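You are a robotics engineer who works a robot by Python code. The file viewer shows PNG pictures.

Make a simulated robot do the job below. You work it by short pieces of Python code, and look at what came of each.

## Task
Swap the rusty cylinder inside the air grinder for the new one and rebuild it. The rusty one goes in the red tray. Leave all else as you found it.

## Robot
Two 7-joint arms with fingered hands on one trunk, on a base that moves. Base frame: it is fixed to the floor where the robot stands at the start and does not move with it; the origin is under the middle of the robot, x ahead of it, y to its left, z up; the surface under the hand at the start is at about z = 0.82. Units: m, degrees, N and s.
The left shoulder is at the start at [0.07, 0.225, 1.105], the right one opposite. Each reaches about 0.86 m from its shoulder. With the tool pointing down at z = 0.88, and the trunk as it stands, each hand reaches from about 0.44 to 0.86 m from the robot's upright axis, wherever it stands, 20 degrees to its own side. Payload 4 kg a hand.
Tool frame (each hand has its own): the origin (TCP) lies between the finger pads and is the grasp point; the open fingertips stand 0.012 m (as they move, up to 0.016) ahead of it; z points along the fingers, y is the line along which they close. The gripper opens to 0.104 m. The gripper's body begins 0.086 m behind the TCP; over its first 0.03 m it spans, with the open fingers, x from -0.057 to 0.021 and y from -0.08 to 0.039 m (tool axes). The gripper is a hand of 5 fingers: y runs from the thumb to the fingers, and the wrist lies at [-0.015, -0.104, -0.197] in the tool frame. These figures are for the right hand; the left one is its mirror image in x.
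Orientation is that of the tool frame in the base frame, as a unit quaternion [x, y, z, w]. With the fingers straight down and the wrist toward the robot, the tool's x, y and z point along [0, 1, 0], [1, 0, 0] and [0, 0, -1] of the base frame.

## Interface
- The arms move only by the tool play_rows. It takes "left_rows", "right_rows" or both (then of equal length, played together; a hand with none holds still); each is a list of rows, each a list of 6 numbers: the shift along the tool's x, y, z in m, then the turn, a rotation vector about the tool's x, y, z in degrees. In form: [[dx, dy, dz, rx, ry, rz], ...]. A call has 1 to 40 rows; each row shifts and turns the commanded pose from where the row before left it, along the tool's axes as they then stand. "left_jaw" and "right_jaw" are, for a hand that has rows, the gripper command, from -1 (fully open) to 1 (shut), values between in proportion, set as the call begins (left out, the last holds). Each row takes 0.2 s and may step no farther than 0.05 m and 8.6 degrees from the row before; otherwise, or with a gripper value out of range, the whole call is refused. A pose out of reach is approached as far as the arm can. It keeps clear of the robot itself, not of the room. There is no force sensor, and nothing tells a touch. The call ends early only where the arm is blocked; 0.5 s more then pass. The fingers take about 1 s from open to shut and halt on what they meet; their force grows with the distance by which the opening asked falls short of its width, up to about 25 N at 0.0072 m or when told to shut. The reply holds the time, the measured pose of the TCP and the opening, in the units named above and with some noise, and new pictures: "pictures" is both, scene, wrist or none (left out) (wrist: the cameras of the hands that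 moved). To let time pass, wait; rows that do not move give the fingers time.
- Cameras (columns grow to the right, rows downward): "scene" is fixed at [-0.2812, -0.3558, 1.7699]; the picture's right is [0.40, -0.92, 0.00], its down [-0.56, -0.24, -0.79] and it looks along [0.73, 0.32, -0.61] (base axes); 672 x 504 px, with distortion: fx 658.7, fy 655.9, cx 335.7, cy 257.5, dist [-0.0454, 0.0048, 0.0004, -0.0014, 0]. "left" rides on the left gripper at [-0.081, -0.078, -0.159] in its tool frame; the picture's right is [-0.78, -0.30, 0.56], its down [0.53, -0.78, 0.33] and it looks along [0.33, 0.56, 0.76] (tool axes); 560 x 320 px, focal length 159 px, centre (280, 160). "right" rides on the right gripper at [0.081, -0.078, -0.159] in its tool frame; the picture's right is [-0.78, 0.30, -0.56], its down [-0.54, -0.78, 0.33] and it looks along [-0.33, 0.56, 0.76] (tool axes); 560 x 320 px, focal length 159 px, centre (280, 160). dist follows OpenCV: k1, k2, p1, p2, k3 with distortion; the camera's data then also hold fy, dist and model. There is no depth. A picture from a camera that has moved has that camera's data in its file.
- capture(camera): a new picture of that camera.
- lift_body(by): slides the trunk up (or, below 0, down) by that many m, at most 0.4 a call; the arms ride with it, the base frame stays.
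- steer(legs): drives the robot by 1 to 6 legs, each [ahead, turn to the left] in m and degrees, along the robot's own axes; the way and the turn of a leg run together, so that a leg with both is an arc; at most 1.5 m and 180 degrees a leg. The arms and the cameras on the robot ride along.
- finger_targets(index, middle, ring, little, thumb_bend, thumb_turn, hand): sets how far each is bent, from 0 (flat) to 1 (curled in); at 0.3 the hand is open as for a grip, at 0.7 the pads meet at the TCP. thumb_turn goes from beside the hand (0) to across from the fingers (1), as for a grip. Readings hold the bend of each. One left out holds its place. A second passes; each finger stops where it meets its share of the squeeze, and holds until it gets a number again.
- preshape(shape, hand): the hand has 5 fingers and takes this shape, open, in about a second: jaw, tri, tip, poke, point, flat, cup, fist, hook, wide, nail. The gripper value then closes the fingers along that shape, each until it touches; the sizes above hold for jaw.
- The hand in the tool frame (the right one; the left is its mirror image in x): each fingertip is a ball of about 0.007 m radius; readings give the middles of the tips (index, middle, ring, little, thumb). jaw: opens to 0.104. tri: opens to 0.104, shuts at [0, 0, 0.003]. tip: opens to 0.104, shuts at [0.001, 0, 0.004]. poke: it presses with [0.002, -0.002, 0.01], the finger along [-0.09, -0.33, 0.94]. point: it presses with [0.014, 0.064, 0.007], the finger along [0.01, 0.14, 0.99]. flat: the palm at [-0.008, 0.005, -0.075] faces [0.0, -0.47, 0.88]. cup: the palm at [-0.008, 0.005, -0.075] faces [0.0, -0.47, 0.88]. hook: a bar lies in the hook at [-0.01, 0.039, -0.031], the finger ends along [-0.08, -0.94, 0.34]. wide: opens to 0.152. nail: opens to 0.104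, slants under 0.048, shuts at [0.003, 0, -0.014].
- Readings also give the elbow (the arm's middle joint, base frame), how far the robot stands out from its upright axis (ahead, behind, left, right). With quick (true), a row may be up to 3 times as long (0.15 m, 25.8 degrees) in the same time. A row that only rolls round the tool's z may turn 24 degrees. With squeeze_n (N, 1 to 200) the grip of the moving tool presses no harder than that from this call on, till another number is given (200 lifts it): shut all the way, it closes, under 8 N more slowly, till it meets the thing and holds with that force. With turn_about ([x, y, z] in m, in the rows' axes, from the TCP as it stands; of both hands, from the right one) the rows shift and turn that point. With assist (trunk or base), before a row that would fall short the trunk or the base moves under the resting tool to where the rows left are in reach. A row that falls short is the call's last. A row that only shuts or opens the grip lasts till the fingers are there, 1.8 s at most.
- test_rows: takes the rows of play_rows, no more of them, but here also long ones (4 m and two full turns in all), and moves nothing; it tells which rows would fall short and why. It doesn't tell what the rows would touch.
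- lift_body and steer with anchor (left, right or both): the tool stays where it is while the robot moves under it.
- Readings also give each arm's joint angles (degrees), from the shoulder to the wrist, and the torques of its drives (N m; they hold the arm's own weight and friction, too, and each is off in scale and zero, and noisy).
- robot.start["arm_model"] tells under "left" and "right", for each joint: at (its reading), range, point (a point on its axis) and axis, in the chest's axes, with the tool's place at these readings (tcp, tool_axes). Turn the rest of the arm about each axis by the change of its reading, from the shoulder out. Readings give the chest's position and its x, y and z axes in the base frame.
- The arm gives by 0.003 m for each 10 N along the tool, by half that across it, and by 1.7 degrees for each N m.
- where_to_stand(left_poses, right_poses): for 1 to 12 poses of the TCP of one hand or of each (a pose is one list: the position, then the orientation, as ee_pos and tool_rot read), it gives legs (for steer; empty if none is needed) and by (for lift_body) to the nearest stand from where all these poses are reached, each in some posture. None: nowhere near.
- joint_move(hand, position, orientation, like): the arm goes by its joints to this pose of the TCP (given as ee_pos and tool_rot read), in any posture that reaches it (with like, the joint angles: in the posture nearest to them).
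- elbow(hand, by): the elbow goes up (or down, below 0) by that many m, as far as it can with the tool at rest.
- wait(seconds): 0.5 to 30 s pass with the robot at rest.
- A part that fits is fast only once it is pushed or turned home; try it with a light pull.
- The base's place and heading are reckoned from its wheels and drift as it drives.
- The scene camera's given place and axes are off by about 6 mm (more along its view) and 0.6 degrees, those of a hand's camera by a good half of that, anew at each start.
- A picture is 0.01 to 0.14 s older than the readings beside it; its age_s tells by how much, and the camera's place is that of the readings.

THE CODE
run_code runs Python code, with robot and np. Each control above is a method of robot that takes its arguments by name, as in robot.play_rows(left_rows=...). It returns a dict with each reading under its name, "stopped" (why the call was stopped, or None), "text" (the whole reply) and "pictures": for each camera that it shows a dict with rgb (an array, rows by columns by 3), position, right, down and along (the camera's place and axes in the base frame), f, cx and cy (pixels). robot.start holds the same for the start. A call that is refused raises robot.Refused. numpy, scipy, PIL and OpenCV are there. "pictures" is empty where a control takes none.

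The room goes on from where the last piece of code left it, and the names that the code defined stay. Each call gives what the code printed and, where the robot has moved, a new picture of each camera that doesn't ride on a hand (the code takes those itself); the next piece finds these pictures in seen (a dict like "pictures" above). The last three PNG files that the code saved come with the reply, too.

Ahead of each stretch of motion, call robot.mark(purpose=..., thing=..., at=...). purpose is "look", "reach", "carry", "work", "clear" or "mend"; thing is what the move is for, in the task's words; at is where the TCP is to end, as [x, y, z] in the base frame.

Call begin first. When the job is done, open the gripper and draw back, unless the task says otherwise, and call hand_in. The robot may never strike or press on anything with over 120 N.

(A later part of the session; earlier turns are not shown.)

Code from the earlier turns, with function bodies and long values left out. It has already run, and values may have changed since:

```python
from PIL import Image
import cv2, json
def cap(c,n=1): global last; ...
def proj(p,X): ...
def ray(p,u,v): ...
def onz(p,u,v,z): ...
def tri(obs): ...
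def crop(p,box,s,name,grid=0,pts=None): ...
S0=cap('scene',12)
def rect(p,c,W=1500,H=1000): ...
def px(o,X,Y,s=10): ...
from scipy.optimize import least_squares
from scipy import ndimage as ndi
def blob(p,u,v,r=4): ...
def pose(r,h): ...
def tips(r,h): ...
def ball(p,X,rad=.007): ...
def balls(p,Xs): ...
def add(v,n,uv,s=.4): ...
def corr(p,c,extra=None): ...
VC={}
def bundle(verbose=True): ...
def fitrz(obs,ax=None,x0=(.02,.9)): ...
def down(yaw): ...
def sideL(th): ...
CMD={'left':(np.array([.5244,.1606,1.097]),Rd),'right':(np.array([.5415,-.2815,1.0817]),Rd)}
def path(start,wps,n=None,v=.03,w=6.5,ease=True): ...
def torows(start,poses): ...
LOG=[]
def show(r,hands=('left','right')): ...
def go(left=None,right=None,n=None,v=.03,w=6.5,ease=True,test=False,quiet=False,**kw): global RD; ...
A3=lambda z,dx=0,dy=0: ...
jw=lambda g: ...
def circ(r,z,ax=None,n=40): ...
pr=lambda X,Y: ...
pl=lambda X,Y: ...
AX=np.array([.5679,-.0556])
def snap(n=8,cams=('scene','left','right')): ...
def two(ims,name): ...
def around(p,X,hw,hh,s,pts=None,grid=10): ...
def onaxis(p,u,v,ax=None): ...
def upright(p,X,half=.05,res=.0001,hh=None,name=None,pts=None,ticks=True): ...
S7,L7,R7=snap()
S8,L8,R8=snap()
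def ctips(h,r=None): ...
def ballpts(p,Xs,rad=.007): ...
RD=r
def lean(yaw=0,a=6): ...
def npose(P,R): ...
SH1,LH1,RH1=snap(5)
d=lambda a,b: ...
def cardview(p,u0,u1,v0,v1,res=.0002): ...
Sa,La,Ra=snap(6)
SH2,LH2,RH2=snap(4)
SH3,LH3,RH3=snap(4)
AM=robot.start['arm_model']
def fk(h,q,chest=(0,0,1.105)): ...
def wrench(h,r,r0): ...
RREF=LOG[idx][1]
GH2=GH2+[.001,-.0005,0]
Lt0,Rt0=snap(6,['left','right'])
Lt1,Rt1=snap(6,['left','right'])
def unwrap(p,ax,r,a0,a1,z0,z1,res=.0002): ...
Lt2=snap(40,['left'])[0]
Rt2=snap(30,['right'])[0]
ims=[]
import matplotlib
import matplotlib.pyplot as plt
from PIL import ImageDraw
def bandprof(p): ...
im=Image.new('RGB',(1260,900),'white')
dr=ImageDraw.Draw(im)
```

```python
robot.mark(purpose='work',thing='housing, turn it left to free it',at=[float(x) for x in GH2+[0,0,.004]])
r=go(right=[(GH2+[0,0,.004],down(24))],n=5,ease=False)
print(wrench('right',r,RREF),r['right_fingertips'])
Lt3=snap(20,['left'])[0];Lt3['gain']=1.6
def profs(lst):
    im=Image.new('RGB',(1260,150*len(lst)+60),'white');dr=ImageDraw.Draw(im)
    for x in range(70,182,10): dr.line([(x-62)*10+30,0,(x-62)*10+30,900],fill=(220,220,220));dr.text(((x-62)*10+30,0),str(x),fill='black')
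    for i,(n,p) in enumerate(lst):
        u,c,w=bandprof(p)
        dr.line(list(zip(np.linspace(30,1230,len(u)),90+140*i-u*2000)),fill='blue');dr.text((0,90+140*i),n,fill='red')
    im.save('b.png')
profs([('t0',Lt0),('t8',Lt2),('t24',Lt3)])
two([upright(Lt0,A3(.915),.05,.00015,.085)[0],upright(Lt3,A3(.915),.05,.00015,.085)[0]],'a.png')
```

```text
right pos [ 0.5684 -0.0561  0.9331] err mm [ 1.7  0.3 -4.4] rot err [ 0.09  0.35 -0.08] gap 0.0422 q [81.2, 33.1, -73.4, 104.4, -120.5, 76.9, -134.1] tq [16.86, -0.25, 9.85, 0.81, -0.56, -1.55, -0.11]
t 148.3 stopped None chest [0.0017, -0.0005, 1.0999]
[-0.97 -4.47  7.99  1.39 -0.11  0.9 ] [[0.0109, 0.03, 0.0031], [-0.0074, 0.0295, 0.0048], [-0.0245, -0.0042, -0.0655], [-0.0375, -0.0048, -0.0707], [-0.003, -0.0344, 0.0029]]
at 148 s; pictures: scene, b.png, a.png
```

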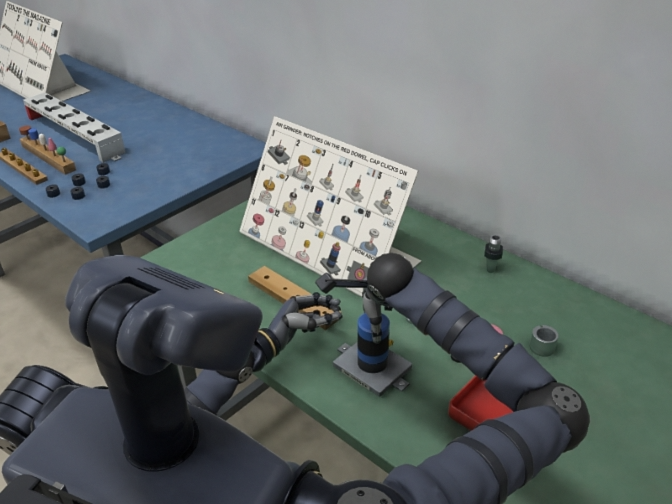

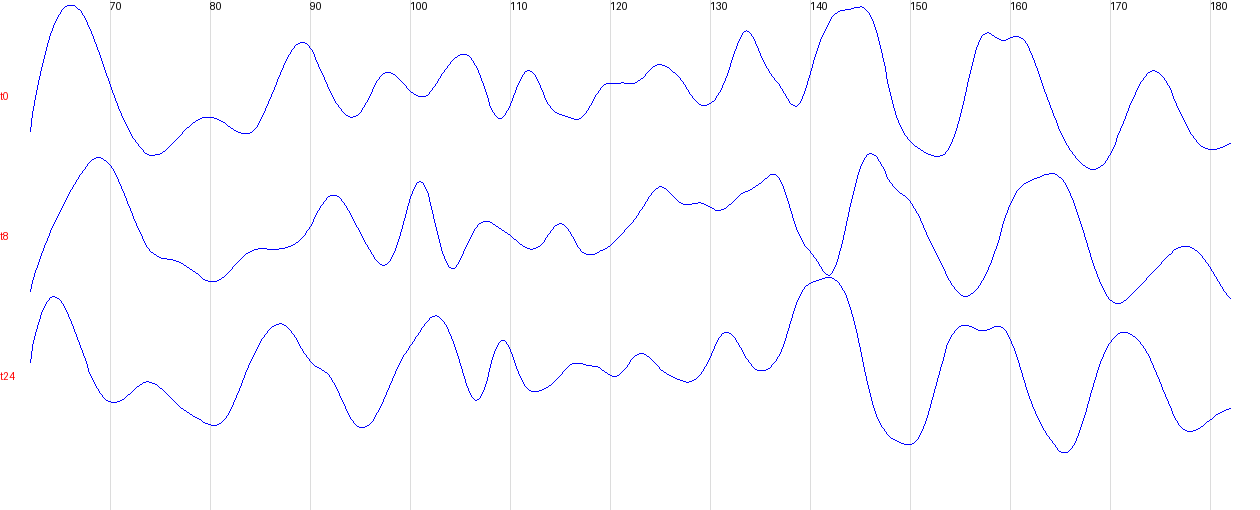

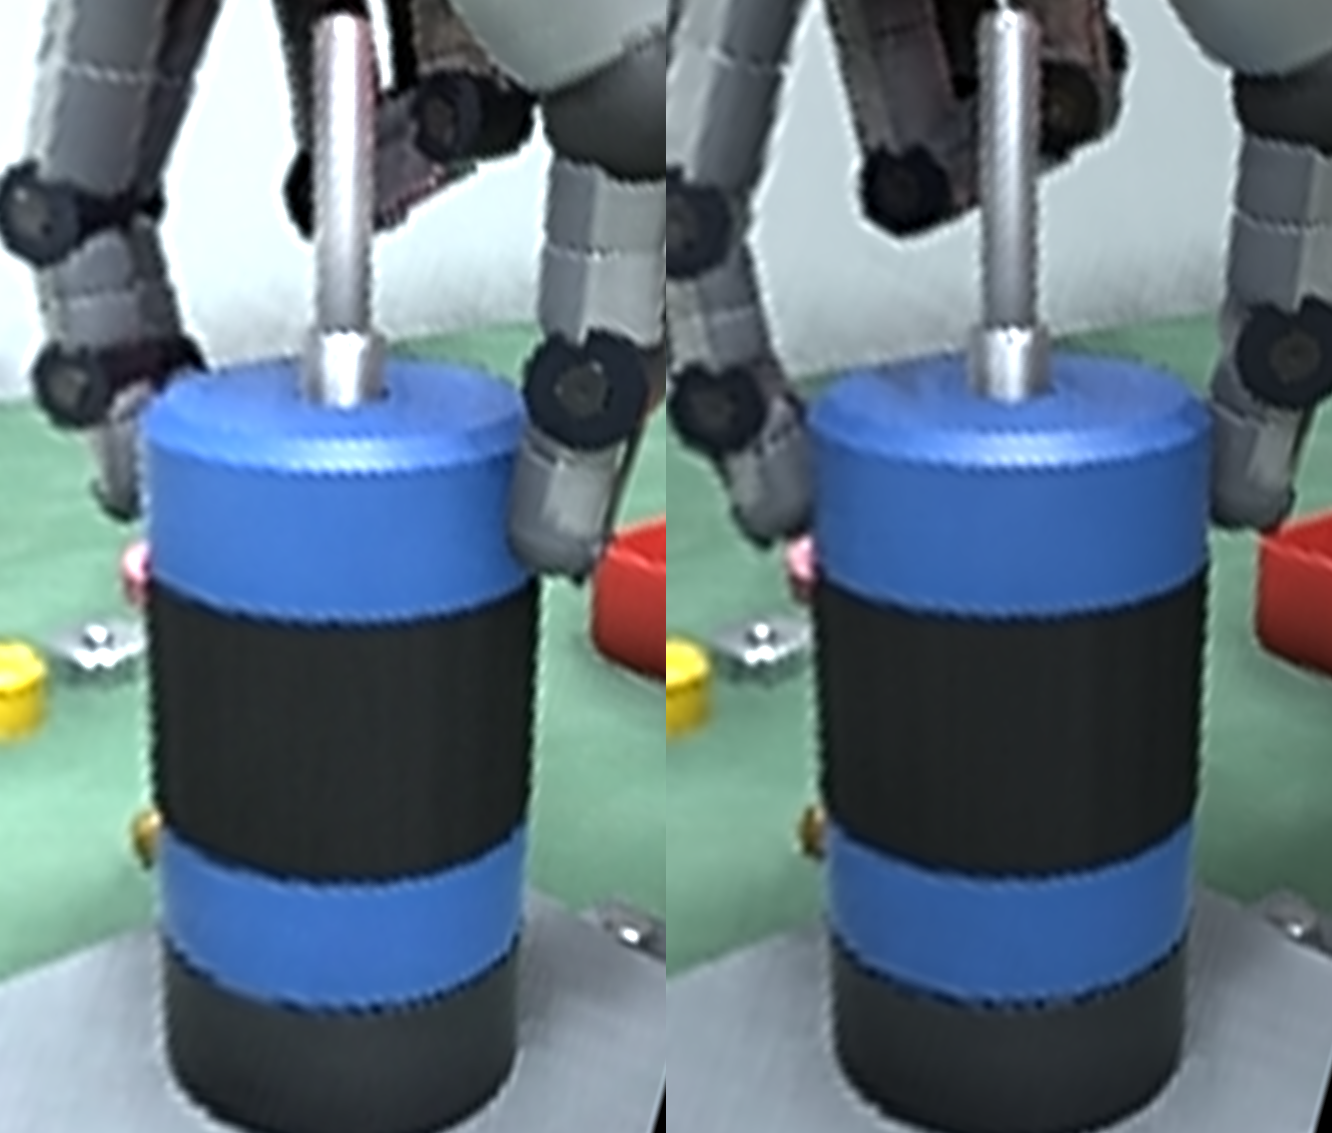

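```python
for a in (50,56,62): go(right=[(GH2+[0,0,.004],down(a))],n=8,test=True)
robot.mark(purpose='work',thing='housing, turn it left to free it',at=[float(x) for x in GH2+[0,0,.004]])
GH2=A3(GH2[2],-.0012,-.0008)
r=go(right=[(GH2+[0,0,.004],down(52))],n=6,ease=False)
print(r['right_fingertips'])
Lt4=snap(12,['left'])[0];Lt4['gain']=1.6
profs([('t0',Lt0),('t24',Lt3),('t52',Lt4)])
two([upright(Lt3,A3(.915),.05,.00015,.085)[0],upright(Lt4,A3(.915),.05,.00015,.085)[0]],'a.png')
```

```text
8 every row is in reach
right fingertips at the last pose, as now bent (base frame): [[0.578, -0.028, 0.935], [0.592, -0.039, 0.934], [0.583, -0.076, 1.005], [0.592, -0.085, 1.01], [0.547, -0.086, 0.936]]
8 every row is in reach
right fingertips at the last pose, as now bent (base frame): [[0.575, -0.027, 0.935], [0.59, -0.037, 0.934], [0.585, -0.074, 1.005], [0.595, -0.082, 1.01], [0.55, -0.088, 0.936]]
8 right hand would fall short: row 7, 8 (row 7: joint 7 at its end (1 is at the shoulder); short by 0.0 m and 4.0 degrees; another posture of the arm reaches the last pose; with assist the robot looks for a place from which the rows are in reach)
right fingertips at the last pose, as now bent (base frame): [[0.572, -0.026, 0.935], [0.588, -0.034, 0.934], [0.587, -0.072, 1.005], [0.597, -0.079, 1.01], [0.553, -0.089, 0.936]]
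right pos [ 0.5684 -0.0564  0.9332] err mm [ 1.7  0.  -4.3] rot err [-0.22  0.07 -0.07] gap 0.0427 q [79.8, 34.9, -70.7, 97.5, -102.3, 67.9, -171.4] tq [18.43, -0.17, 11.09, 0.13, -0.21, -2.32, -0.1]
t 149.9 stopped None chest [0.0016, -0.0003, 1.1]
[[0.0097, 0.0311, 0.0037], [-0.0074, 0.0295, 0.0048], [-0.0245, -0.0042, -0.0655], [-0.0375, -0.0048, -0.0707], [-0.0001, -0.0346, 0.0024]]
at 150 s; pictures: scene, b.png, a.png
```

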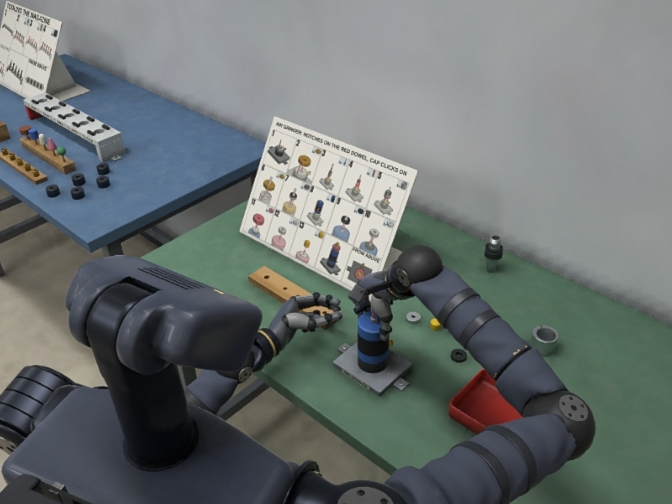

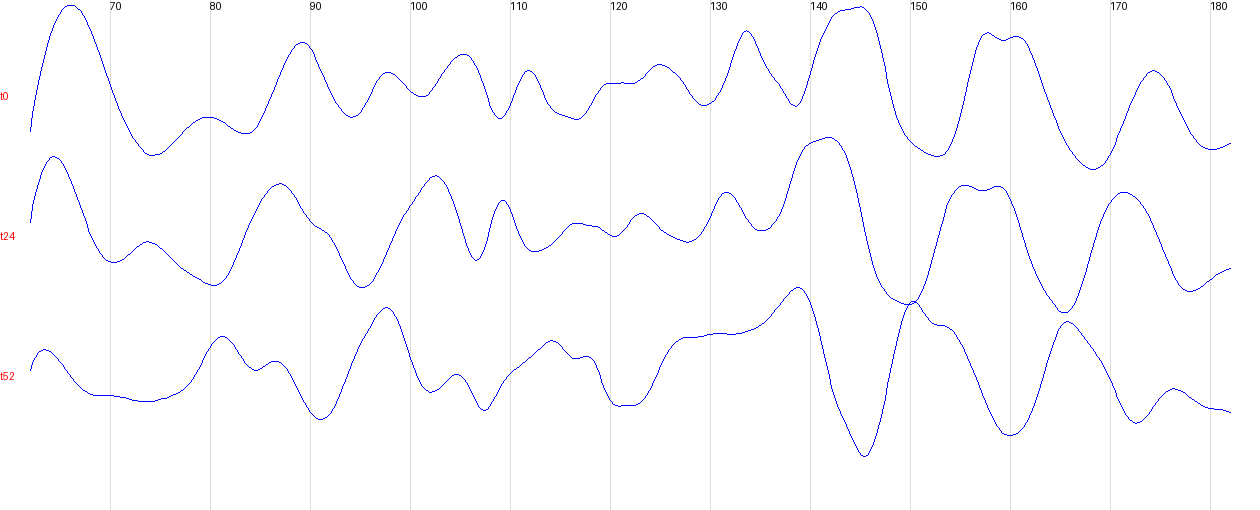

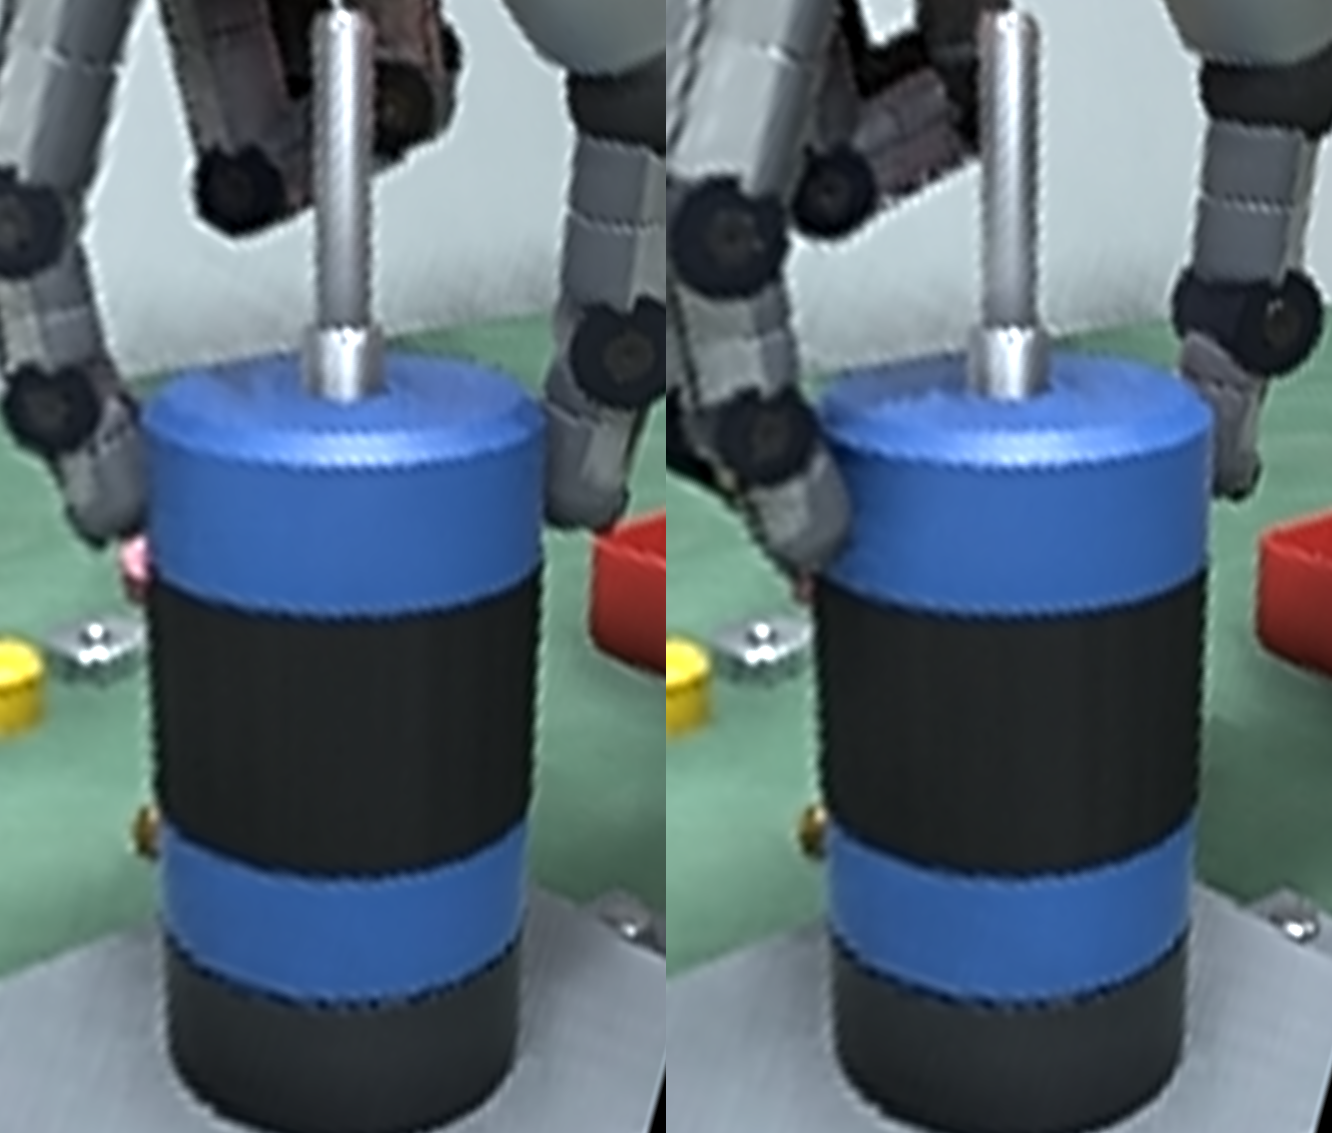

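```python
def edgez(p,z0,r=.029,ch=2,a0=85,a1=160,w=.004):
    u=unwrap(p,AX+[-.0012,-.0007],r,a0,a1,z0-w,z0+w,.00005)[...,ch].mean(1)
    zz=np.arange(z0+w,z0-w,-.00005)[:len(u)]
    g=np.abs(np.gradient(u));g=np.clip(g-.3*g.max(),0,None)
    return (g*zz).sum()/g.sum()
def rise(p):
    q=dict(Lt0);q['rgbf']=p['rgbf']
    e=np.array([edgez(q,z) for z in(.831,.8565,.879,.9185)])
    return (e*1e3).round(2)
for n,p in(('open',La),('grip',LH2),('pull',LH3),('t0',Lt0),('t8',Lt2),('t24',Lt3),('t52',Lt4)):
    e=rise(p);print(n,e,(e[1:]-e[0]).round(2))
two([upright(dict(Lt0,rgbf=p['rgbf'],gain=2),A3(.85,-.015,.024),.035,.0001,.03)[0] for p in(Lt0,Lt4)],'a.png')
```

```text
open [831.11 857.11 876.99 916.85] [26.   45.88 85.74]
grip [831.25 857.21 877.17 917.07] [25.96 45.92 85.82]
pull [831.98 858.05 878.14 918.28] [26.07 46.16 86.3 ]
t0 [831.91 857.75 877.76 917.58] [25.84 45.85 85.67]
t8 [831.73 857.62 877.63 917.53] [25.89 45.9  85.8 ]
t24 [832.03 858.06 877.9  917.79] [26.03 45.87 85.76]
t52 [832.05 858.21 878.06 917.93] [26.16 46.01 85.88]
at 150 s; pictures: a.png
```

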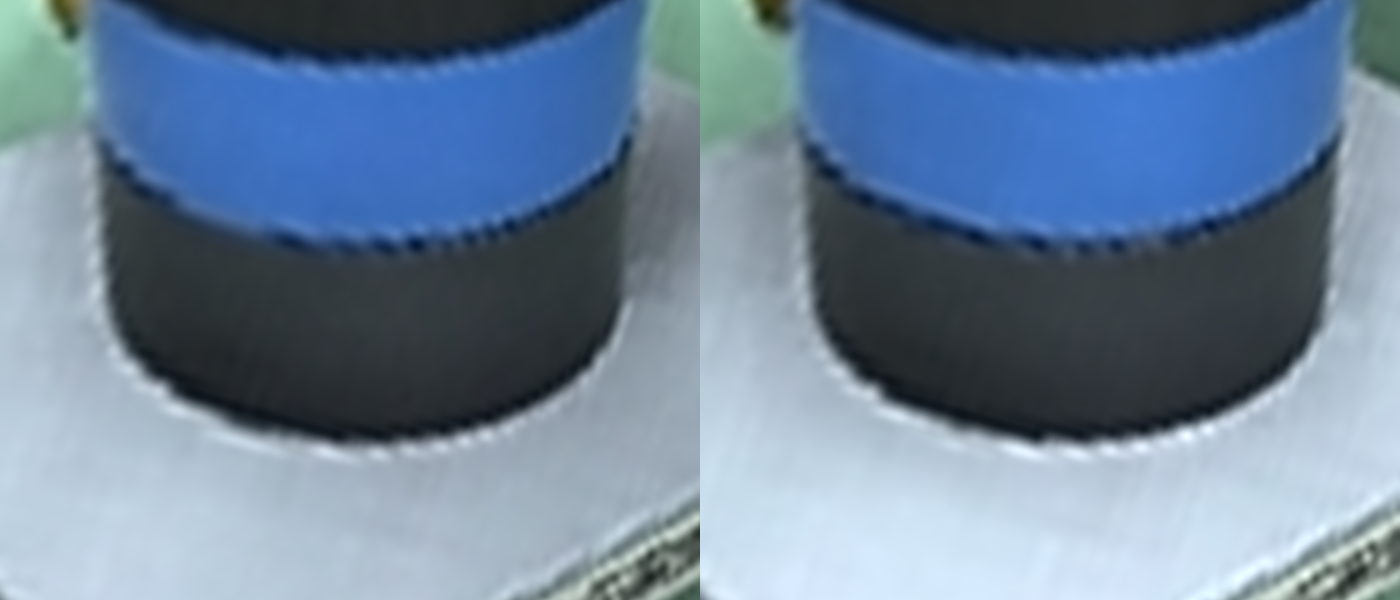

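```python
Sx=snap(16,['scene'])[0]
robot.mark(purpose='work',thing='housing, pull it out of its seat',at=[float(x) for x in GH2+[0,0,.014]])
r=go(right=[(GH2+[0,0,.014],down(52))],n=4,ease=False)
print(r['right_fingertips'])
Lt5=snap(10,['left'])[0];Lt5['gain']=1.6
e=rise(Lt5);print(e,e[1:]-e[0])
two([upright(Lt4,A3(.915),.05,.00015,.085)[0],upright(Lt5,A3(.915),.05,.00015,.085)[0]],'a.png')
def sedge(p):
    q=dict(VC['S0']);q['rgbf']=p['rgbf']
    return (np.array([edgez(q,z,a0=195,a1=245,w=.006) for z in(.831,.8565,.879)])*1e3).round(2)
for n,p in(('S0',S0),('S7',S7),('S8',S8),('SH1',SH1),('SH2',SH2),('SH3',SH3),('Sx',Sx),('now',snap(12,['scene'])[0])): print(n,sedge(p))
```

```text
right pos [ 0.5683 -0.0564  0.935 ] err mm [  1.6   0.  -12.5] rot err [-0.36  0.37 -0.07] gap 0.0412 q [80.1, 35.0, -70.6, 97.6, -101.9, 68.4, -171.2] tq [24.31, 0.5, 16.16, 1.17, -0.12, -3.81, 0.13]
t 150.9 stopped None chest [0.0038, 0.0009, 1.1004]
[[0.0097, 0.0311, 0.0037], [-0.0074, 0.0295, 0.0048], [-0.0245, -0.0042, -0.0655], [-0.0375, -0.0048, -0.0707], [-0.0002, -0.0338, 0.0031]]
[832.31 858.48 878.57 918.57] [26.17 46.26 86.26]
S0 [833.75 858.99 878.9 ]
S7 [833.72 858.95 878.84]
S8 [833.71 858.79 878.95]
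SH1 [833.71 858.83 878.97]
SH2 [833.74 858.96 878.88]
SH3 [833.75 859.01 878.95]
Sx [833.76 859.14 879.06]
now [833.75 859.17 879.08]
at 151 s; pictures: scene, a.png
```

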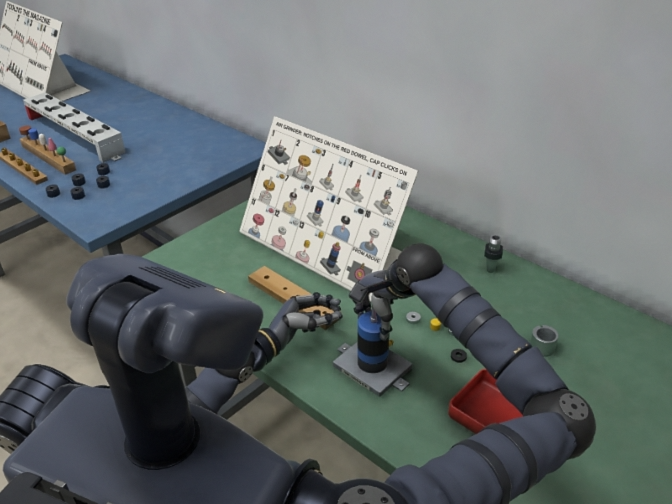

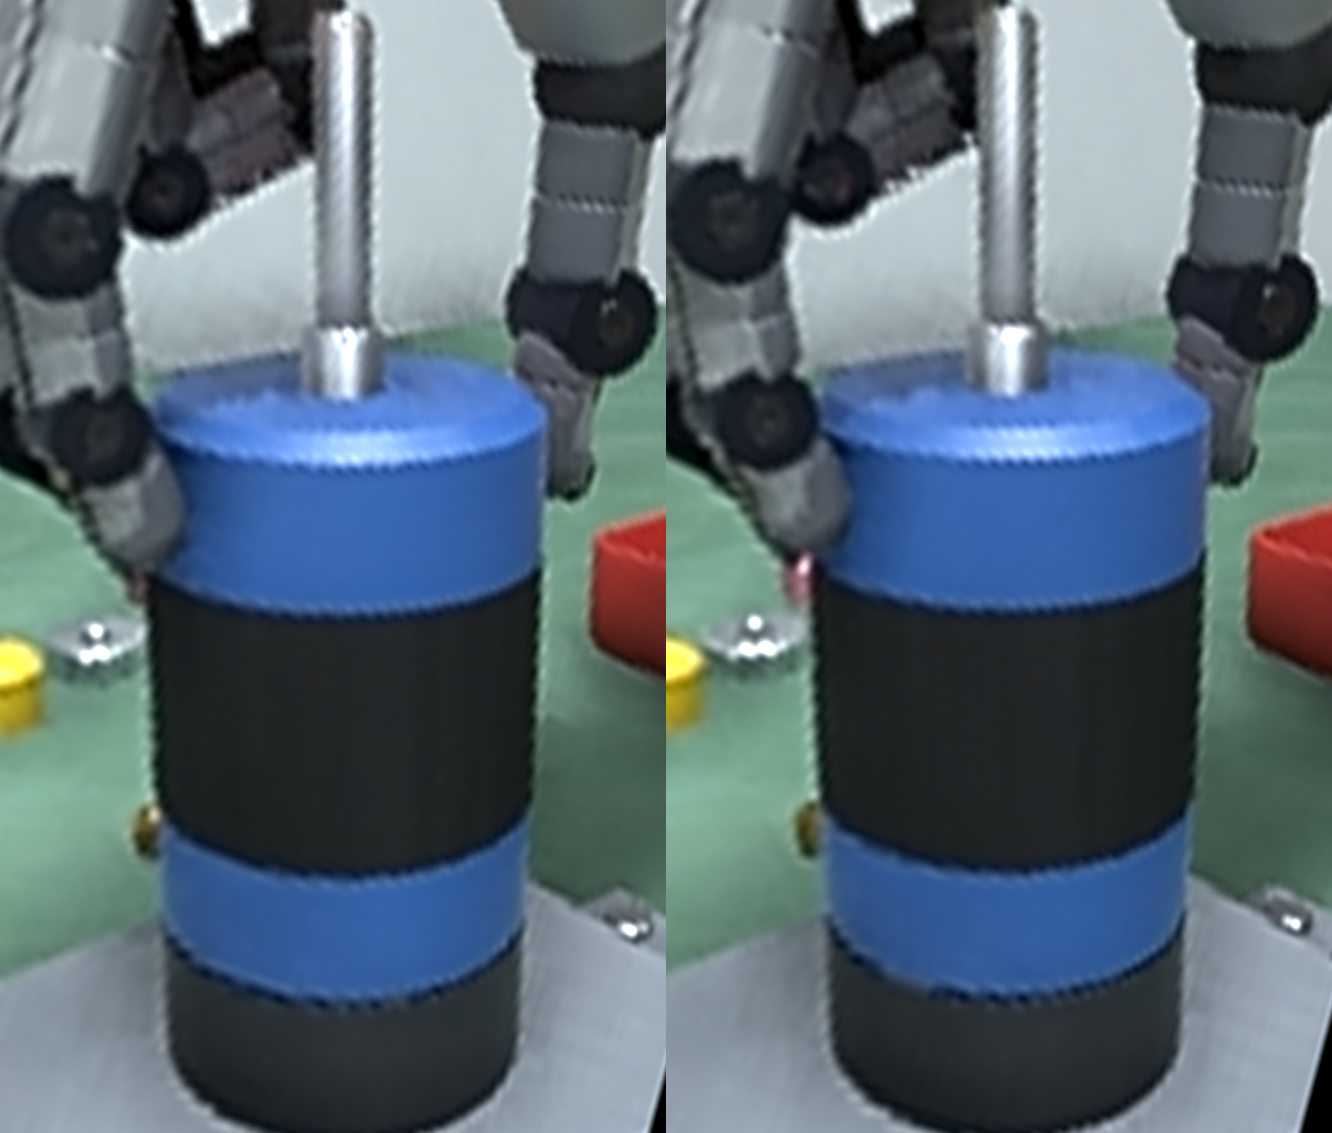

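```python
robot.mark(purpose='work',thing='housing, ease the pull',at=[float(x) for x in GH2+[0,0,.002]])
r=go(right=[(GH2+[0,0,.002],down(52))],n=3)
GT=A3(.930,-.0012,-.0008)
def turnrows(a0,a1,step=8):
    n=int(np.ceil(abs(a1-a0)/step));return [(GT,down(a)) for a in np.linspace(a0,a1,n+1)[1:]]
rows=torows(CMD['right'],turnrows(52,-180))
t=robot.test_rows(right_rows=rows);print(len(rows),t['text'])
def ik(h,p,R,q0,chest=(0,0,1.105),iters=60,lim=True):
    q=np.array(q0,float);lo,hi=np.array(AM[h]['range']).T
    def f(q):
        t,Q,J,P=fk(h,q,np.array(chest));return np.r_[(t-p)*100,(Q*R.inv()).as_rotvec()*20,(q-q0)*.002]
    s=least_squares(f,np.clip(q,lo+1.1,hi-1.1),bounds=(lo+1,hi-1),max_nfev=iters)
    return s.x,np.linalg.norm(s.fun[:6])
for cz in(1.105,1.2,1.3):
    q=np.array(RD['right_joint angles']);out=[]
    for a in range(50,-181,-20):
        q,e=ik('right',GT,down(a),q,(0,0,cz));out.append((a,round(e,2),q.round().astype(int).tolist()))
    print(cz);[print('  ',o) for o in out]
```

```text
right pos [ 0.568  -0.057   0.9344] err mm [ 1.3 -0.6 -1.1] rot err [-0.22 -0.29 -0.28] gap 0.0418 q [79.8, 35.0, -70.6, 97.6, -102.6, 67.7, -171.2] tq [17.42, -1.32, 9.74, 0.48, 0.1, -2.37, -0.04]
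t 151.7 stopped None chest [0.0002, 0.0003, 1.1012]
29 every row is in reach
right fingertips at the last pose, as now bent (base frame): [[0.536, -0.067, 0.927], [0.537, -0.049, 0.926], [0.571, -0.032, 0.997], [0.572, -0.02, 1.002], [0.602, -0.057, 0.928]]
1.105
   (50, np.float64(0.0), [79, 35, -71, 98, -104, 67, -169])
   (30, np.float64(0.0), [79, 34, -72, 104, -119, 74, -142])
   (10, np.float64(0.0), [80, 30, -73, 105, -128, 86, -119])
   (-10, np.float64(0.0), [80, 24, -75, 103, -133, 99, -100])
   (-30, np.float64(0.0), [80, 18, -75, 98, -135, 111, -84])
   (-50, np.float64(0.0), [90, 13, -86, 90, -122, 114, -62])
   (-70, np.float64(0.0), [98, 8, -97, 79, -106, 114, -44])
   (-90, np.float64(0.0), [102, 2, -105, 68, -91, 114, -30])
   (-110, np.float64(0.0), [105, -4, -114, 55, -74, 114, -18])
   (-130, np.float64(0.0), [106, -9, -127, 43, -55, 114, -9])
   (-150, np.float64(0.05), [106, -13, -146, 33, -29, 114, 0])
   (-170, np.float64(0.13), [105, -11, -146, 30, -20, 114, 18])
1.2
   (50, np.float64(0.0), [70, 35, -75, 97, -112, 58, -170])
   (30, np.float64(0.0), [68, 34, -74, 102, -129, 67, -142])
   (10, np.float64(0.0), [67, 30, -74, 104, -141, 80, -119])
   (-10, np.float64(0.0), [66, 24, -74, 102, -147, 94, -101])
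   (-30, np.float64(0.0), [65, 17, -72, 97, -150, 107, -86])
   (-50, np.float64(0.0), [72, 12, -80, 88, -141, 114, -65])
   (-70, np.float64(0.0), [82, 8, -91, 78, -122, 114, -44])
   (-90, np.float64(0.0), [86, 2, -98, 66, -107, 114, -28])
   (-110, np.float64(0.0), [89, -2, -104, 53, -92, 114, -16])
   (-130, np.float64(0.0), [90, -6, -110, 41, -78, 114, -5])
   (-150, np.float64(0.0), [89, -9, -116, 29, -63, 114, 6])
   (-170, np.float64(0.0), [88, -8, -113, 24, -57, 114, 22])
1.3
   (50, np.float64(0.0), [63, 34, -83, 90, -118, 46, -171])
   (30, np.float64(0.0), [59, 32, -78, 95, -139, 56, -142])
   (10, np.float64(0.0), [56, 28, -76, 97, -152, 70, -119])
   (-10, np.float64(0.0), [54, 22, -74, 95, -159, 85, -102])
   (-30, np.float64(0.0), [53, 16, -72, 90, -163, 98, -88])
   (-50, np.float64(0.0), [54, 9, -70, 81, -163, 109, -74])
   (-70, np.float64(0.0), [60, 4, -75, 70, -152, 114, -54])
   (-90, np.float64(0.0), [67, 0, -84, 58, -133, 114, -35])
   (-110, np.float64(0.0), [70, -6, -86, 43, -121, 114, -22])
   (-130, np.float64(0.0), [71, -12, -82, 24, -117, 114, -13])
   (-150, np.float64(0.5), [73, -18, -78, 7, -113, 112, -5])
   (-170, np.float64(0.83), [73, -15, -71, 7, -107, 111, 13])
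at 152 s; pictures: scene
```

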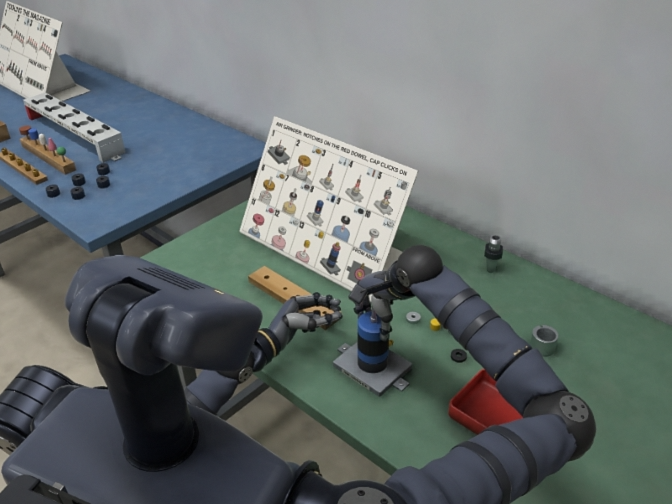

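```python
def roll(a0,a1,step,dz=0,**kw):
    """pure rolls about the vertical tool axis, eased"""
    global RD
    n=int(np.ceil(abs(a1-a0)/step*1.2));t=np.arange(n+1)/n;t=.6*t+.4*t*t*(3-2*t)
    rows=[[0,0,0,0,0,float(-d)] for d in np.diff(t*(a1-a0))]
    r=robot.play_rows(right_rows=rows,**kw);CMD['right']=(CMD['right'][0],down(a1));RD=r;LOG.append((dict(CMD),r));show(r,['right'])
    if r['stopped']: print(r['text'])
    return r
GT=A3(.930,-.0006,-.0005)
robot.mark(purpose='work',thing='housing, unscrew it',at=[float(x) for x in GT])
r=go(right=[(GT+[0,0,.003],down(52)),(GT,down(52))],n=2,right_jaw=jw(.074),quiet=True)
r=roll(52,-130,14)
print(r['right_elbow'],r['right_fingertips'])
Sa,La,Ra=snap(5);La['gain']=1.5
print(sedge(Sa))
T=ctips('right')[[0,1,4]]
two([upright(La,A3(.93),.06,.00016,.07,pts=ballpts(La,T))[0],upright(Ra,A3(.935),.06,.00016,pts=np.vstack([circ(.026,.9425),ballpts(Ra,T)]))[0]],'a.png')
```

```text
right pos [ 0.5673 -0.0577  0.9301] err mm [ 0.  -1.6  0.1] rot err [-0.11  0.04 -0.13] gap 0.0729 q [104.6, -8.5, -124.2, 42.2, -57.9, 115.2, -8.2] tq [15.6, -0.03, 2.46, -3.12, 0.08, 0.98, -0.11]
t 156.4 stopped None chest [0.0004, -0.0007, 1.1066]
[0.3854, -0.1609, 1.1791] [[0.0084, 0.0443, 0.0037], [-0.0074, 0.0434, 0.0043], [-0.0248, -0.0068, -0.0542], [-0.036, -0.0075, -0.0621], [0.0004, -0.045, 0.0026]]
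[834.36 857.18 882.25]
at 156 s; pictures: scene, a.png
```

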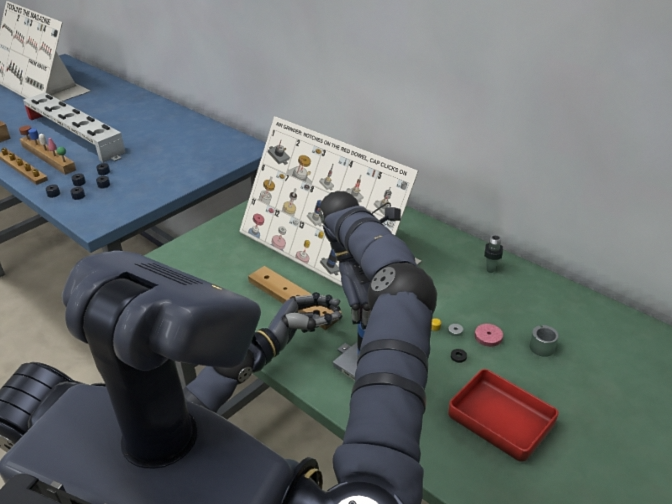

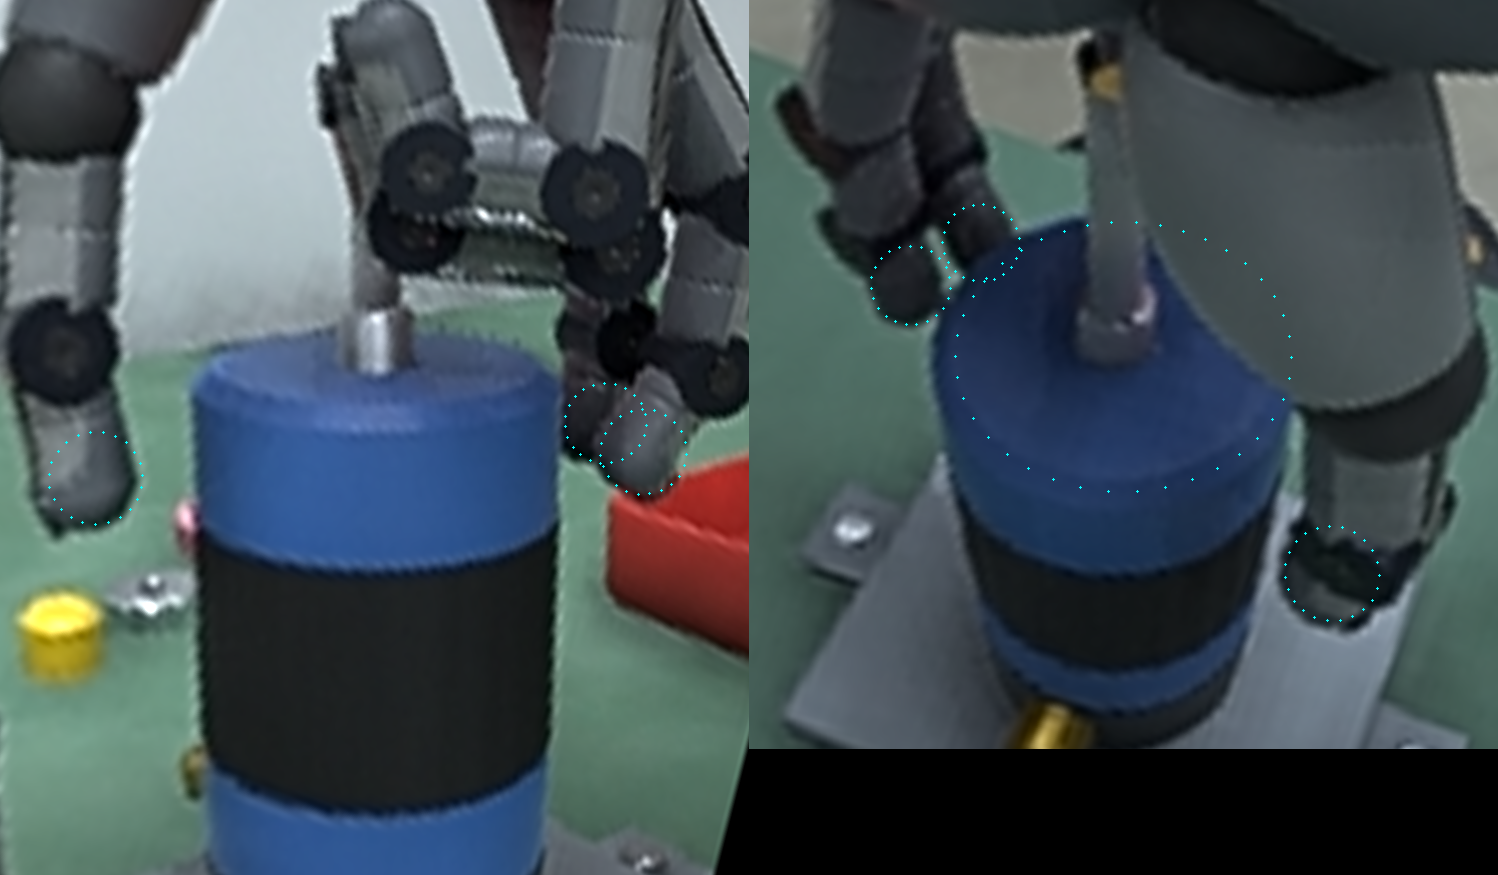

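```python
r=go(right=[(GT,down(-130))],n=1,right_jaw=1,squeeze_n=20)
r=go(right=[(GT+[0,0,.0035],down(-130))],n=1,quiet=True)
r=roll(-130,-40,11)
print(r['right_fingertips'])
Lq=snap(8,['left'])[0];e=rise(Lq);print(e,e[1:]-e[0])
if r['right_ee_pos'][2]<GT[2]+.0035 and not r['stopped']:
    r=roll(-40,50,11);print(r['right_fingertips'])
Sa,La=snap(10,['scene','left']);La['gain']=1.6;Lq['gain']=1.6
e=rise(La);print(e,e[1:]-e[0],sedge(Sa))
two([upright(Lq,A3(.915),.05,.00015,.085)[0],upright(La,A3(.915),.05,.00015,.085)[0]],'a.png')
```

```text
right pos [ 0.5671 -0.0577  0.93  ] err mm [-0.2 -1.6  0. ] rot err [0.   0.   0.01] gap 0.049 q [104.6, -8.4, -124.1, 42.4, -58.0, 115.1, -8.3] tq [15.75, 0.76, 2.61, -3.08, 0.03, 0.91, 0.0]
t 158.1 stopped None chest [0.0004, -0.0008, 1.1065]
right pos [ 0.5658 -0.0557  0.9335] err mm [-1.5  0.4  0. ] rot err [0.01 0.26 0.41] gap 0.0471 q [111.9, 12.9, -112.8, 94.1, -102.3, 88.9, -61.2] tq [16.79, 1.78, 5.26, -3.88, -1.37, 1.65, -0.04]
t 161.1 stopped None chest [0.0005, 0.0014, 1.1042]
[[0.0088, 0.033, 0.004], [-0.0089, 0.032, 0.0044], [-0.025, -0.0042, -0.0659], [-0.0374, -0.0053, -0.071], [-0.0001, -0.0333, 0.0029]]
[831.78 858.27 878.15 917.92] [26.49 46.37 86.14]
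[831.78 858.27 878.14 917.92] [26.49 46.36 86.14] [833.69 859.46 879.42]
at 161 s; pictures: scene, a.png
```

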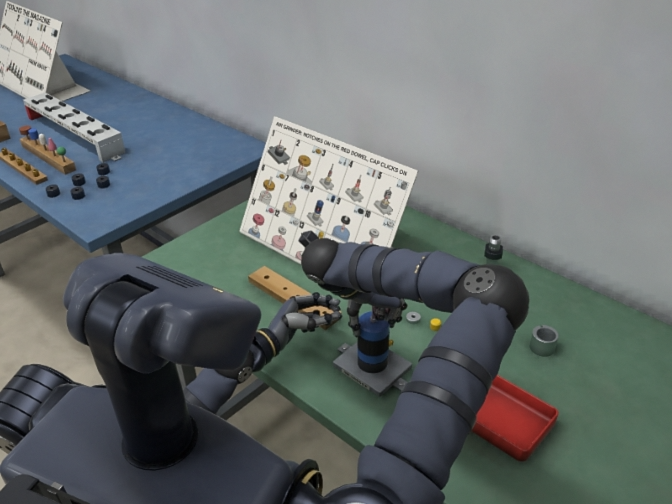

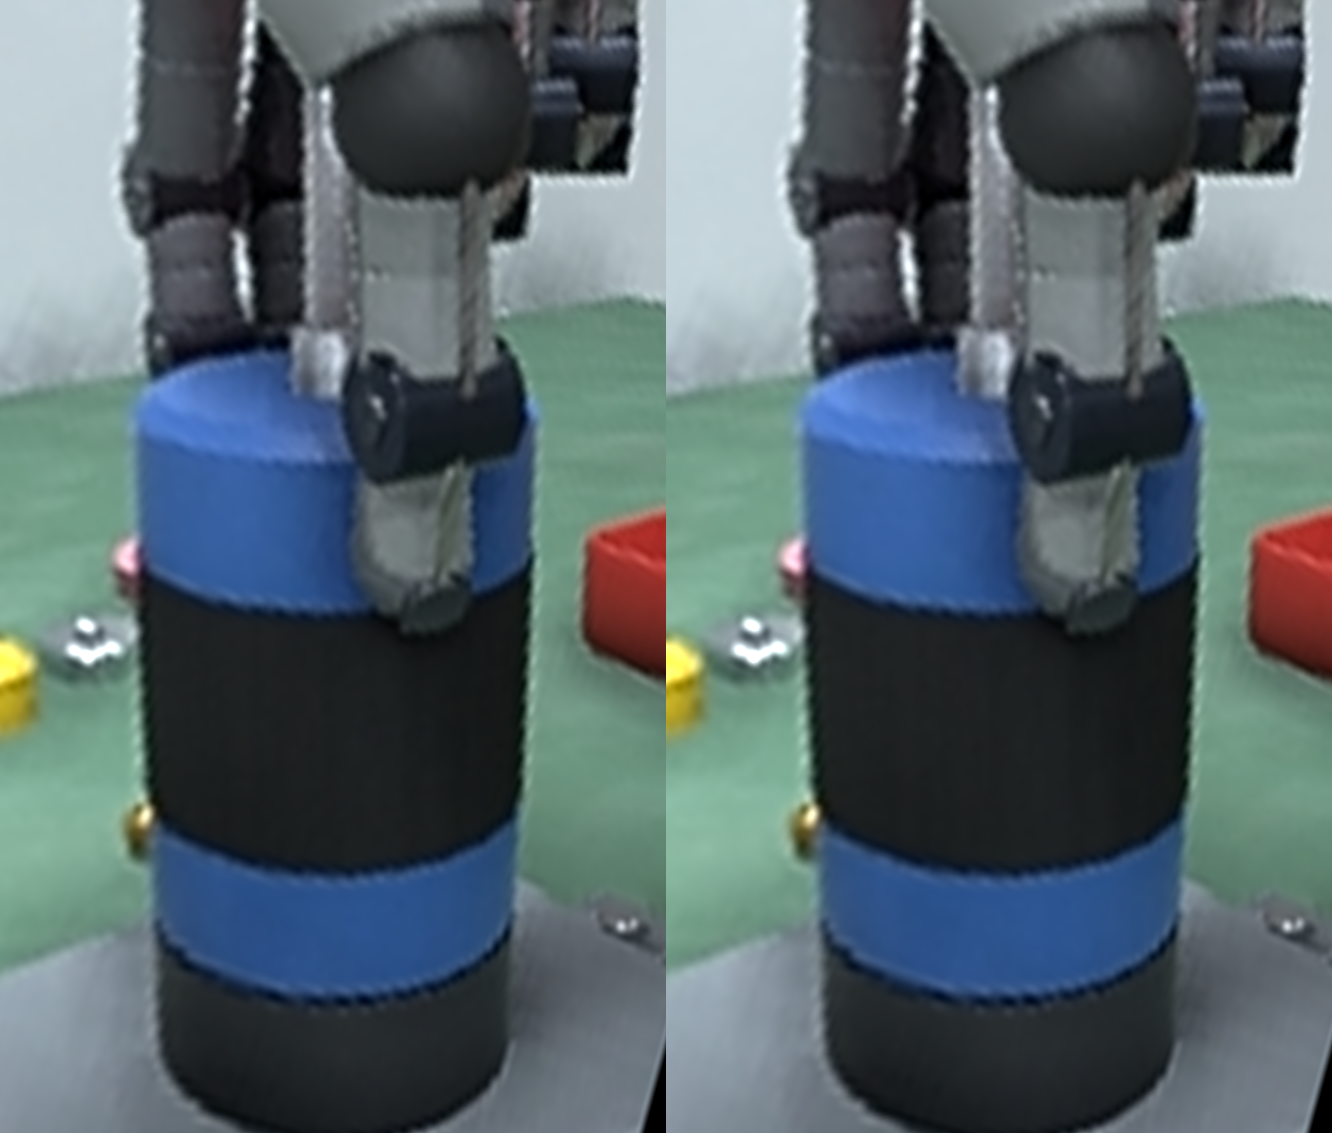

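```python
t=robot.test_rows(right_rows=[[0,0,0,0,0,-10]]*9);print(t['text'][:200])
r=go(right=[(GT+[0,0,.0052],down(-40))],n=1,quiet=True)
r=roll(-40,50,11);print(r['right_fingertips'],r['right_elbow'])
Sa,La=snap(10,['scene','left']);La['gain']=1.6
e=rise(La);print(e,e[1:]-e[0],sedge(Sa))
upright(La,A3(.915),.05,.00015,.085,name='a.png')
```

```text
every row is in reach
right fingertips at the last pose, as now bent (base frame): [[0.581, -0.026, 0.931], [0.595, -0.038, 0.931], [0.584, -0.076, 1.001], [0.593, -0.084, 1.006], [0.546, -0.083, 0.93
right pos [ 0.5669 -0.0566  0.9323] err mm [-0.4 -0.5 -2.9] rot err [-0.15 -0.07  0.48] gap 0.0464 q [106.2, 35.6, -107.1, 98.5, -86.5, 44.7, -166.6] tq [16.1, -0.13, 8.63, -4.03, -0.55, -1.6, -0.22]
t 164.0 stopped None chest [0.0004, 0.0012, 1.1038]
[[0.0088, 0.033, 0.004], [-0.0083, 0.0317, 0.0043], [-0.025, -0.0042, -0.0659], [-0.0374, -0.0053, -0.071], [-0.0001, -0.0333, 0.0029]] [0.3382, -0.4023, 1.175]
[831.92 858.63 878.56 918.31] [26.71 46.64 86.39] [833.75 860.03 879.72]
at 164 s; pictures: scene, a.png
```

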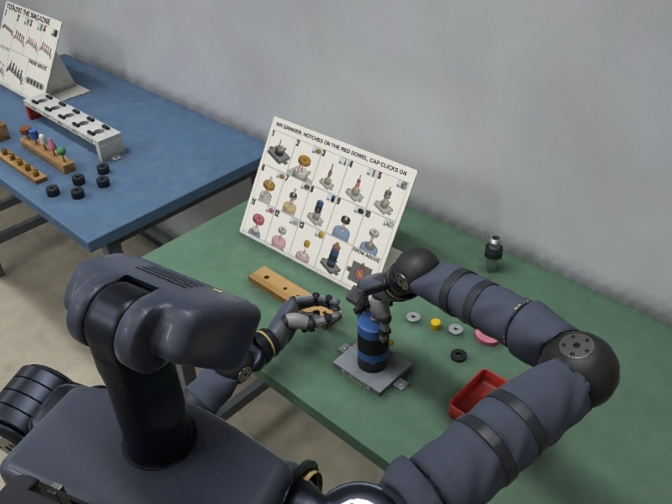

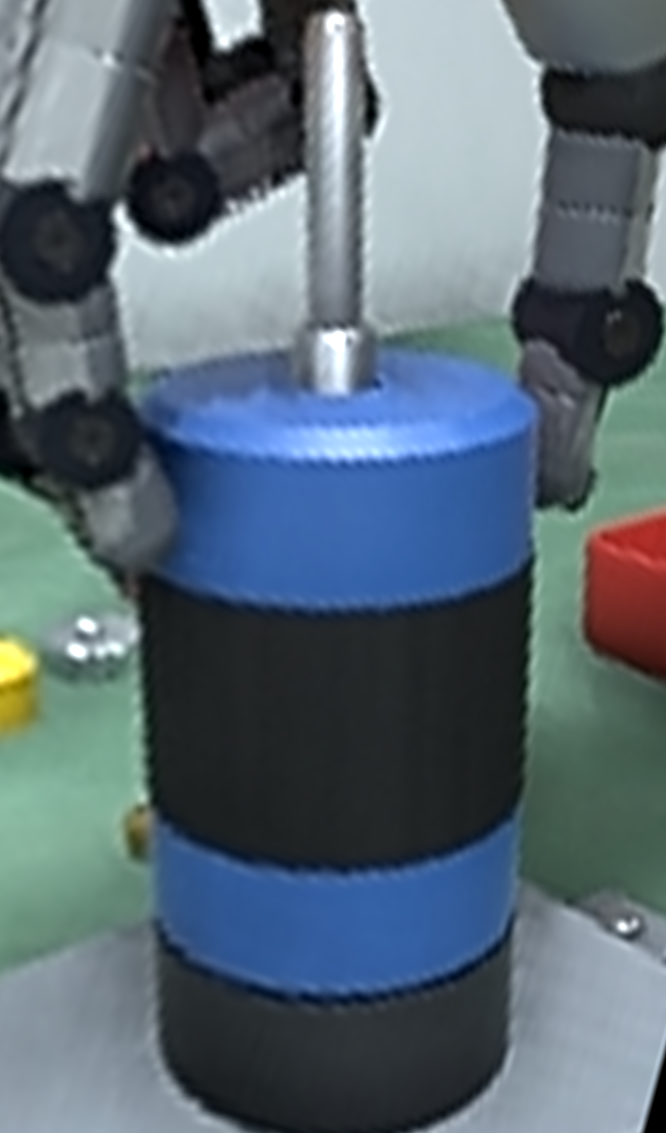

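```python
TURN=232
def hrise(p,guess):
    q=dict(VC['S0']);q['rgbf']=p['rgbf']
    g=guess
    for i in range(3): g=edgez(q,.879+g,a0=195,a1=245,w=.006)-.8789
    return g
def stroke():
    global TURN,RISE
    z0=GT+[0,0,RISE]
    go(right=[(z0+[0,0,.002],down(50)),(z0,down(50))],n=2,right_jaw=jw(.074),quiet=True)
    r=roll(50,-130,15)
    if r['stopped']: return False
    go(right=[(z0,down(-130))],n=1,right_jaw=1,squeeze_n=18,quiet=True)
    go(right=[(z0+[0,0,.0045],down(-130))],n=1,quiet=True)
    r=roll(-130,50,11);TURN+=180
    if r['stopped']: return False
    old=RISE;RISE=hrise(snap(8,['scene'])[0],RISE+.001)
    print('turn',TURN,'rise mm',round(RISE*1e3,2),r['right_fingertips'])
    return .0003<RISE-old<.0012
RISE=.0008
robot.mark(purpose='work',thing='housing, unscrew it',at=[float(x) for x in GT])
for i in range(2):
    ok=stroke()
    if not ok: break
La=snap(6,['left'])[0];La['gain']=1.6
upright(La,A3(.915),.05,.00015,.085,name='a.png')
```

```text
right pos [ 0.5676 -0.0551  0.9299] err mm [ 0.3  1.  -0.9] rot err [-0.04 -0.11  0.01] gap 0.0772 q [105.4, -8.1, -124.2, 43.1, -57.5, 115.0, -8.2] tq [15.72, -0.03, 2.73, -3.17, 0.04, 1.0, -0.13]
t 168.4 stopped None chest [-0.0001, 0.0003, 1.1039]
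right pos [ 0.5665 -0.0564  0.9336] err mm [-0.8 -0.3 -1.7] rot err [-0.26 -0.39  0.23] gap 0.0476 q [106.0, 35.7, -107.1, 98.7, -87.2, 44.5, -166.0] tq [16.61, 0.63, 8.99, -3.9, -0.49, -1.69, -0.26]
t 175.7 stopped None chest [0.0002, 0.0006, 1.105]
turn 412 rise mm 1.62 [[0.0087, 0.0322, 0.0036], [-0.0092, 0.0319, 0.0041], [-0.0246, -0.0049, -0.0652], [-0.0365, -0.0063, -0.0705], [0.0023, -0.0336, 0.0033]]
right pos [ 0.5675 -0.0562  0.932 ] err mm [ 0.2 -0.1  0.4] rot err [-0.04 -0.11  0.01] gap 0.0731 q [105.5, -8.2, -124.3, 42.9, -57.3, 115.3, -8.2] tq [15.4, -0.22, 2.68, -3.0, 0.04, 0.95, -0.11]
t 180.2 stopped None chest [-0.0005, 0.0011, 1.1033]
right pos [ 0.5675 -0.0564  0.9348] err mm [ 0.2 -0.3 -1.3] rot err [ 0.03 -0.25  0.23] gap 0.0471 q [106.3, 35.7, -107.3, 98.5, -86.4, 44.2, -166.4] tq [16.75, 0.54, 8.95, -3.94, -0.49, -1.79, -0.21]
t 186.8 stopped None chest [0.0001, -0.0002, 1.1047]
turn 592 rise mm 2.24 [[0.0104, 0.0322, 0.0036], [-0.0087, 0.031, 0.0034], [-0.0248, -0.0049, -0.0659], [-0.0364, -0.0055, -0.0711], [0.0017, -0.0343, 0.003]]
at 187 s; pictures: scene, a.png
```

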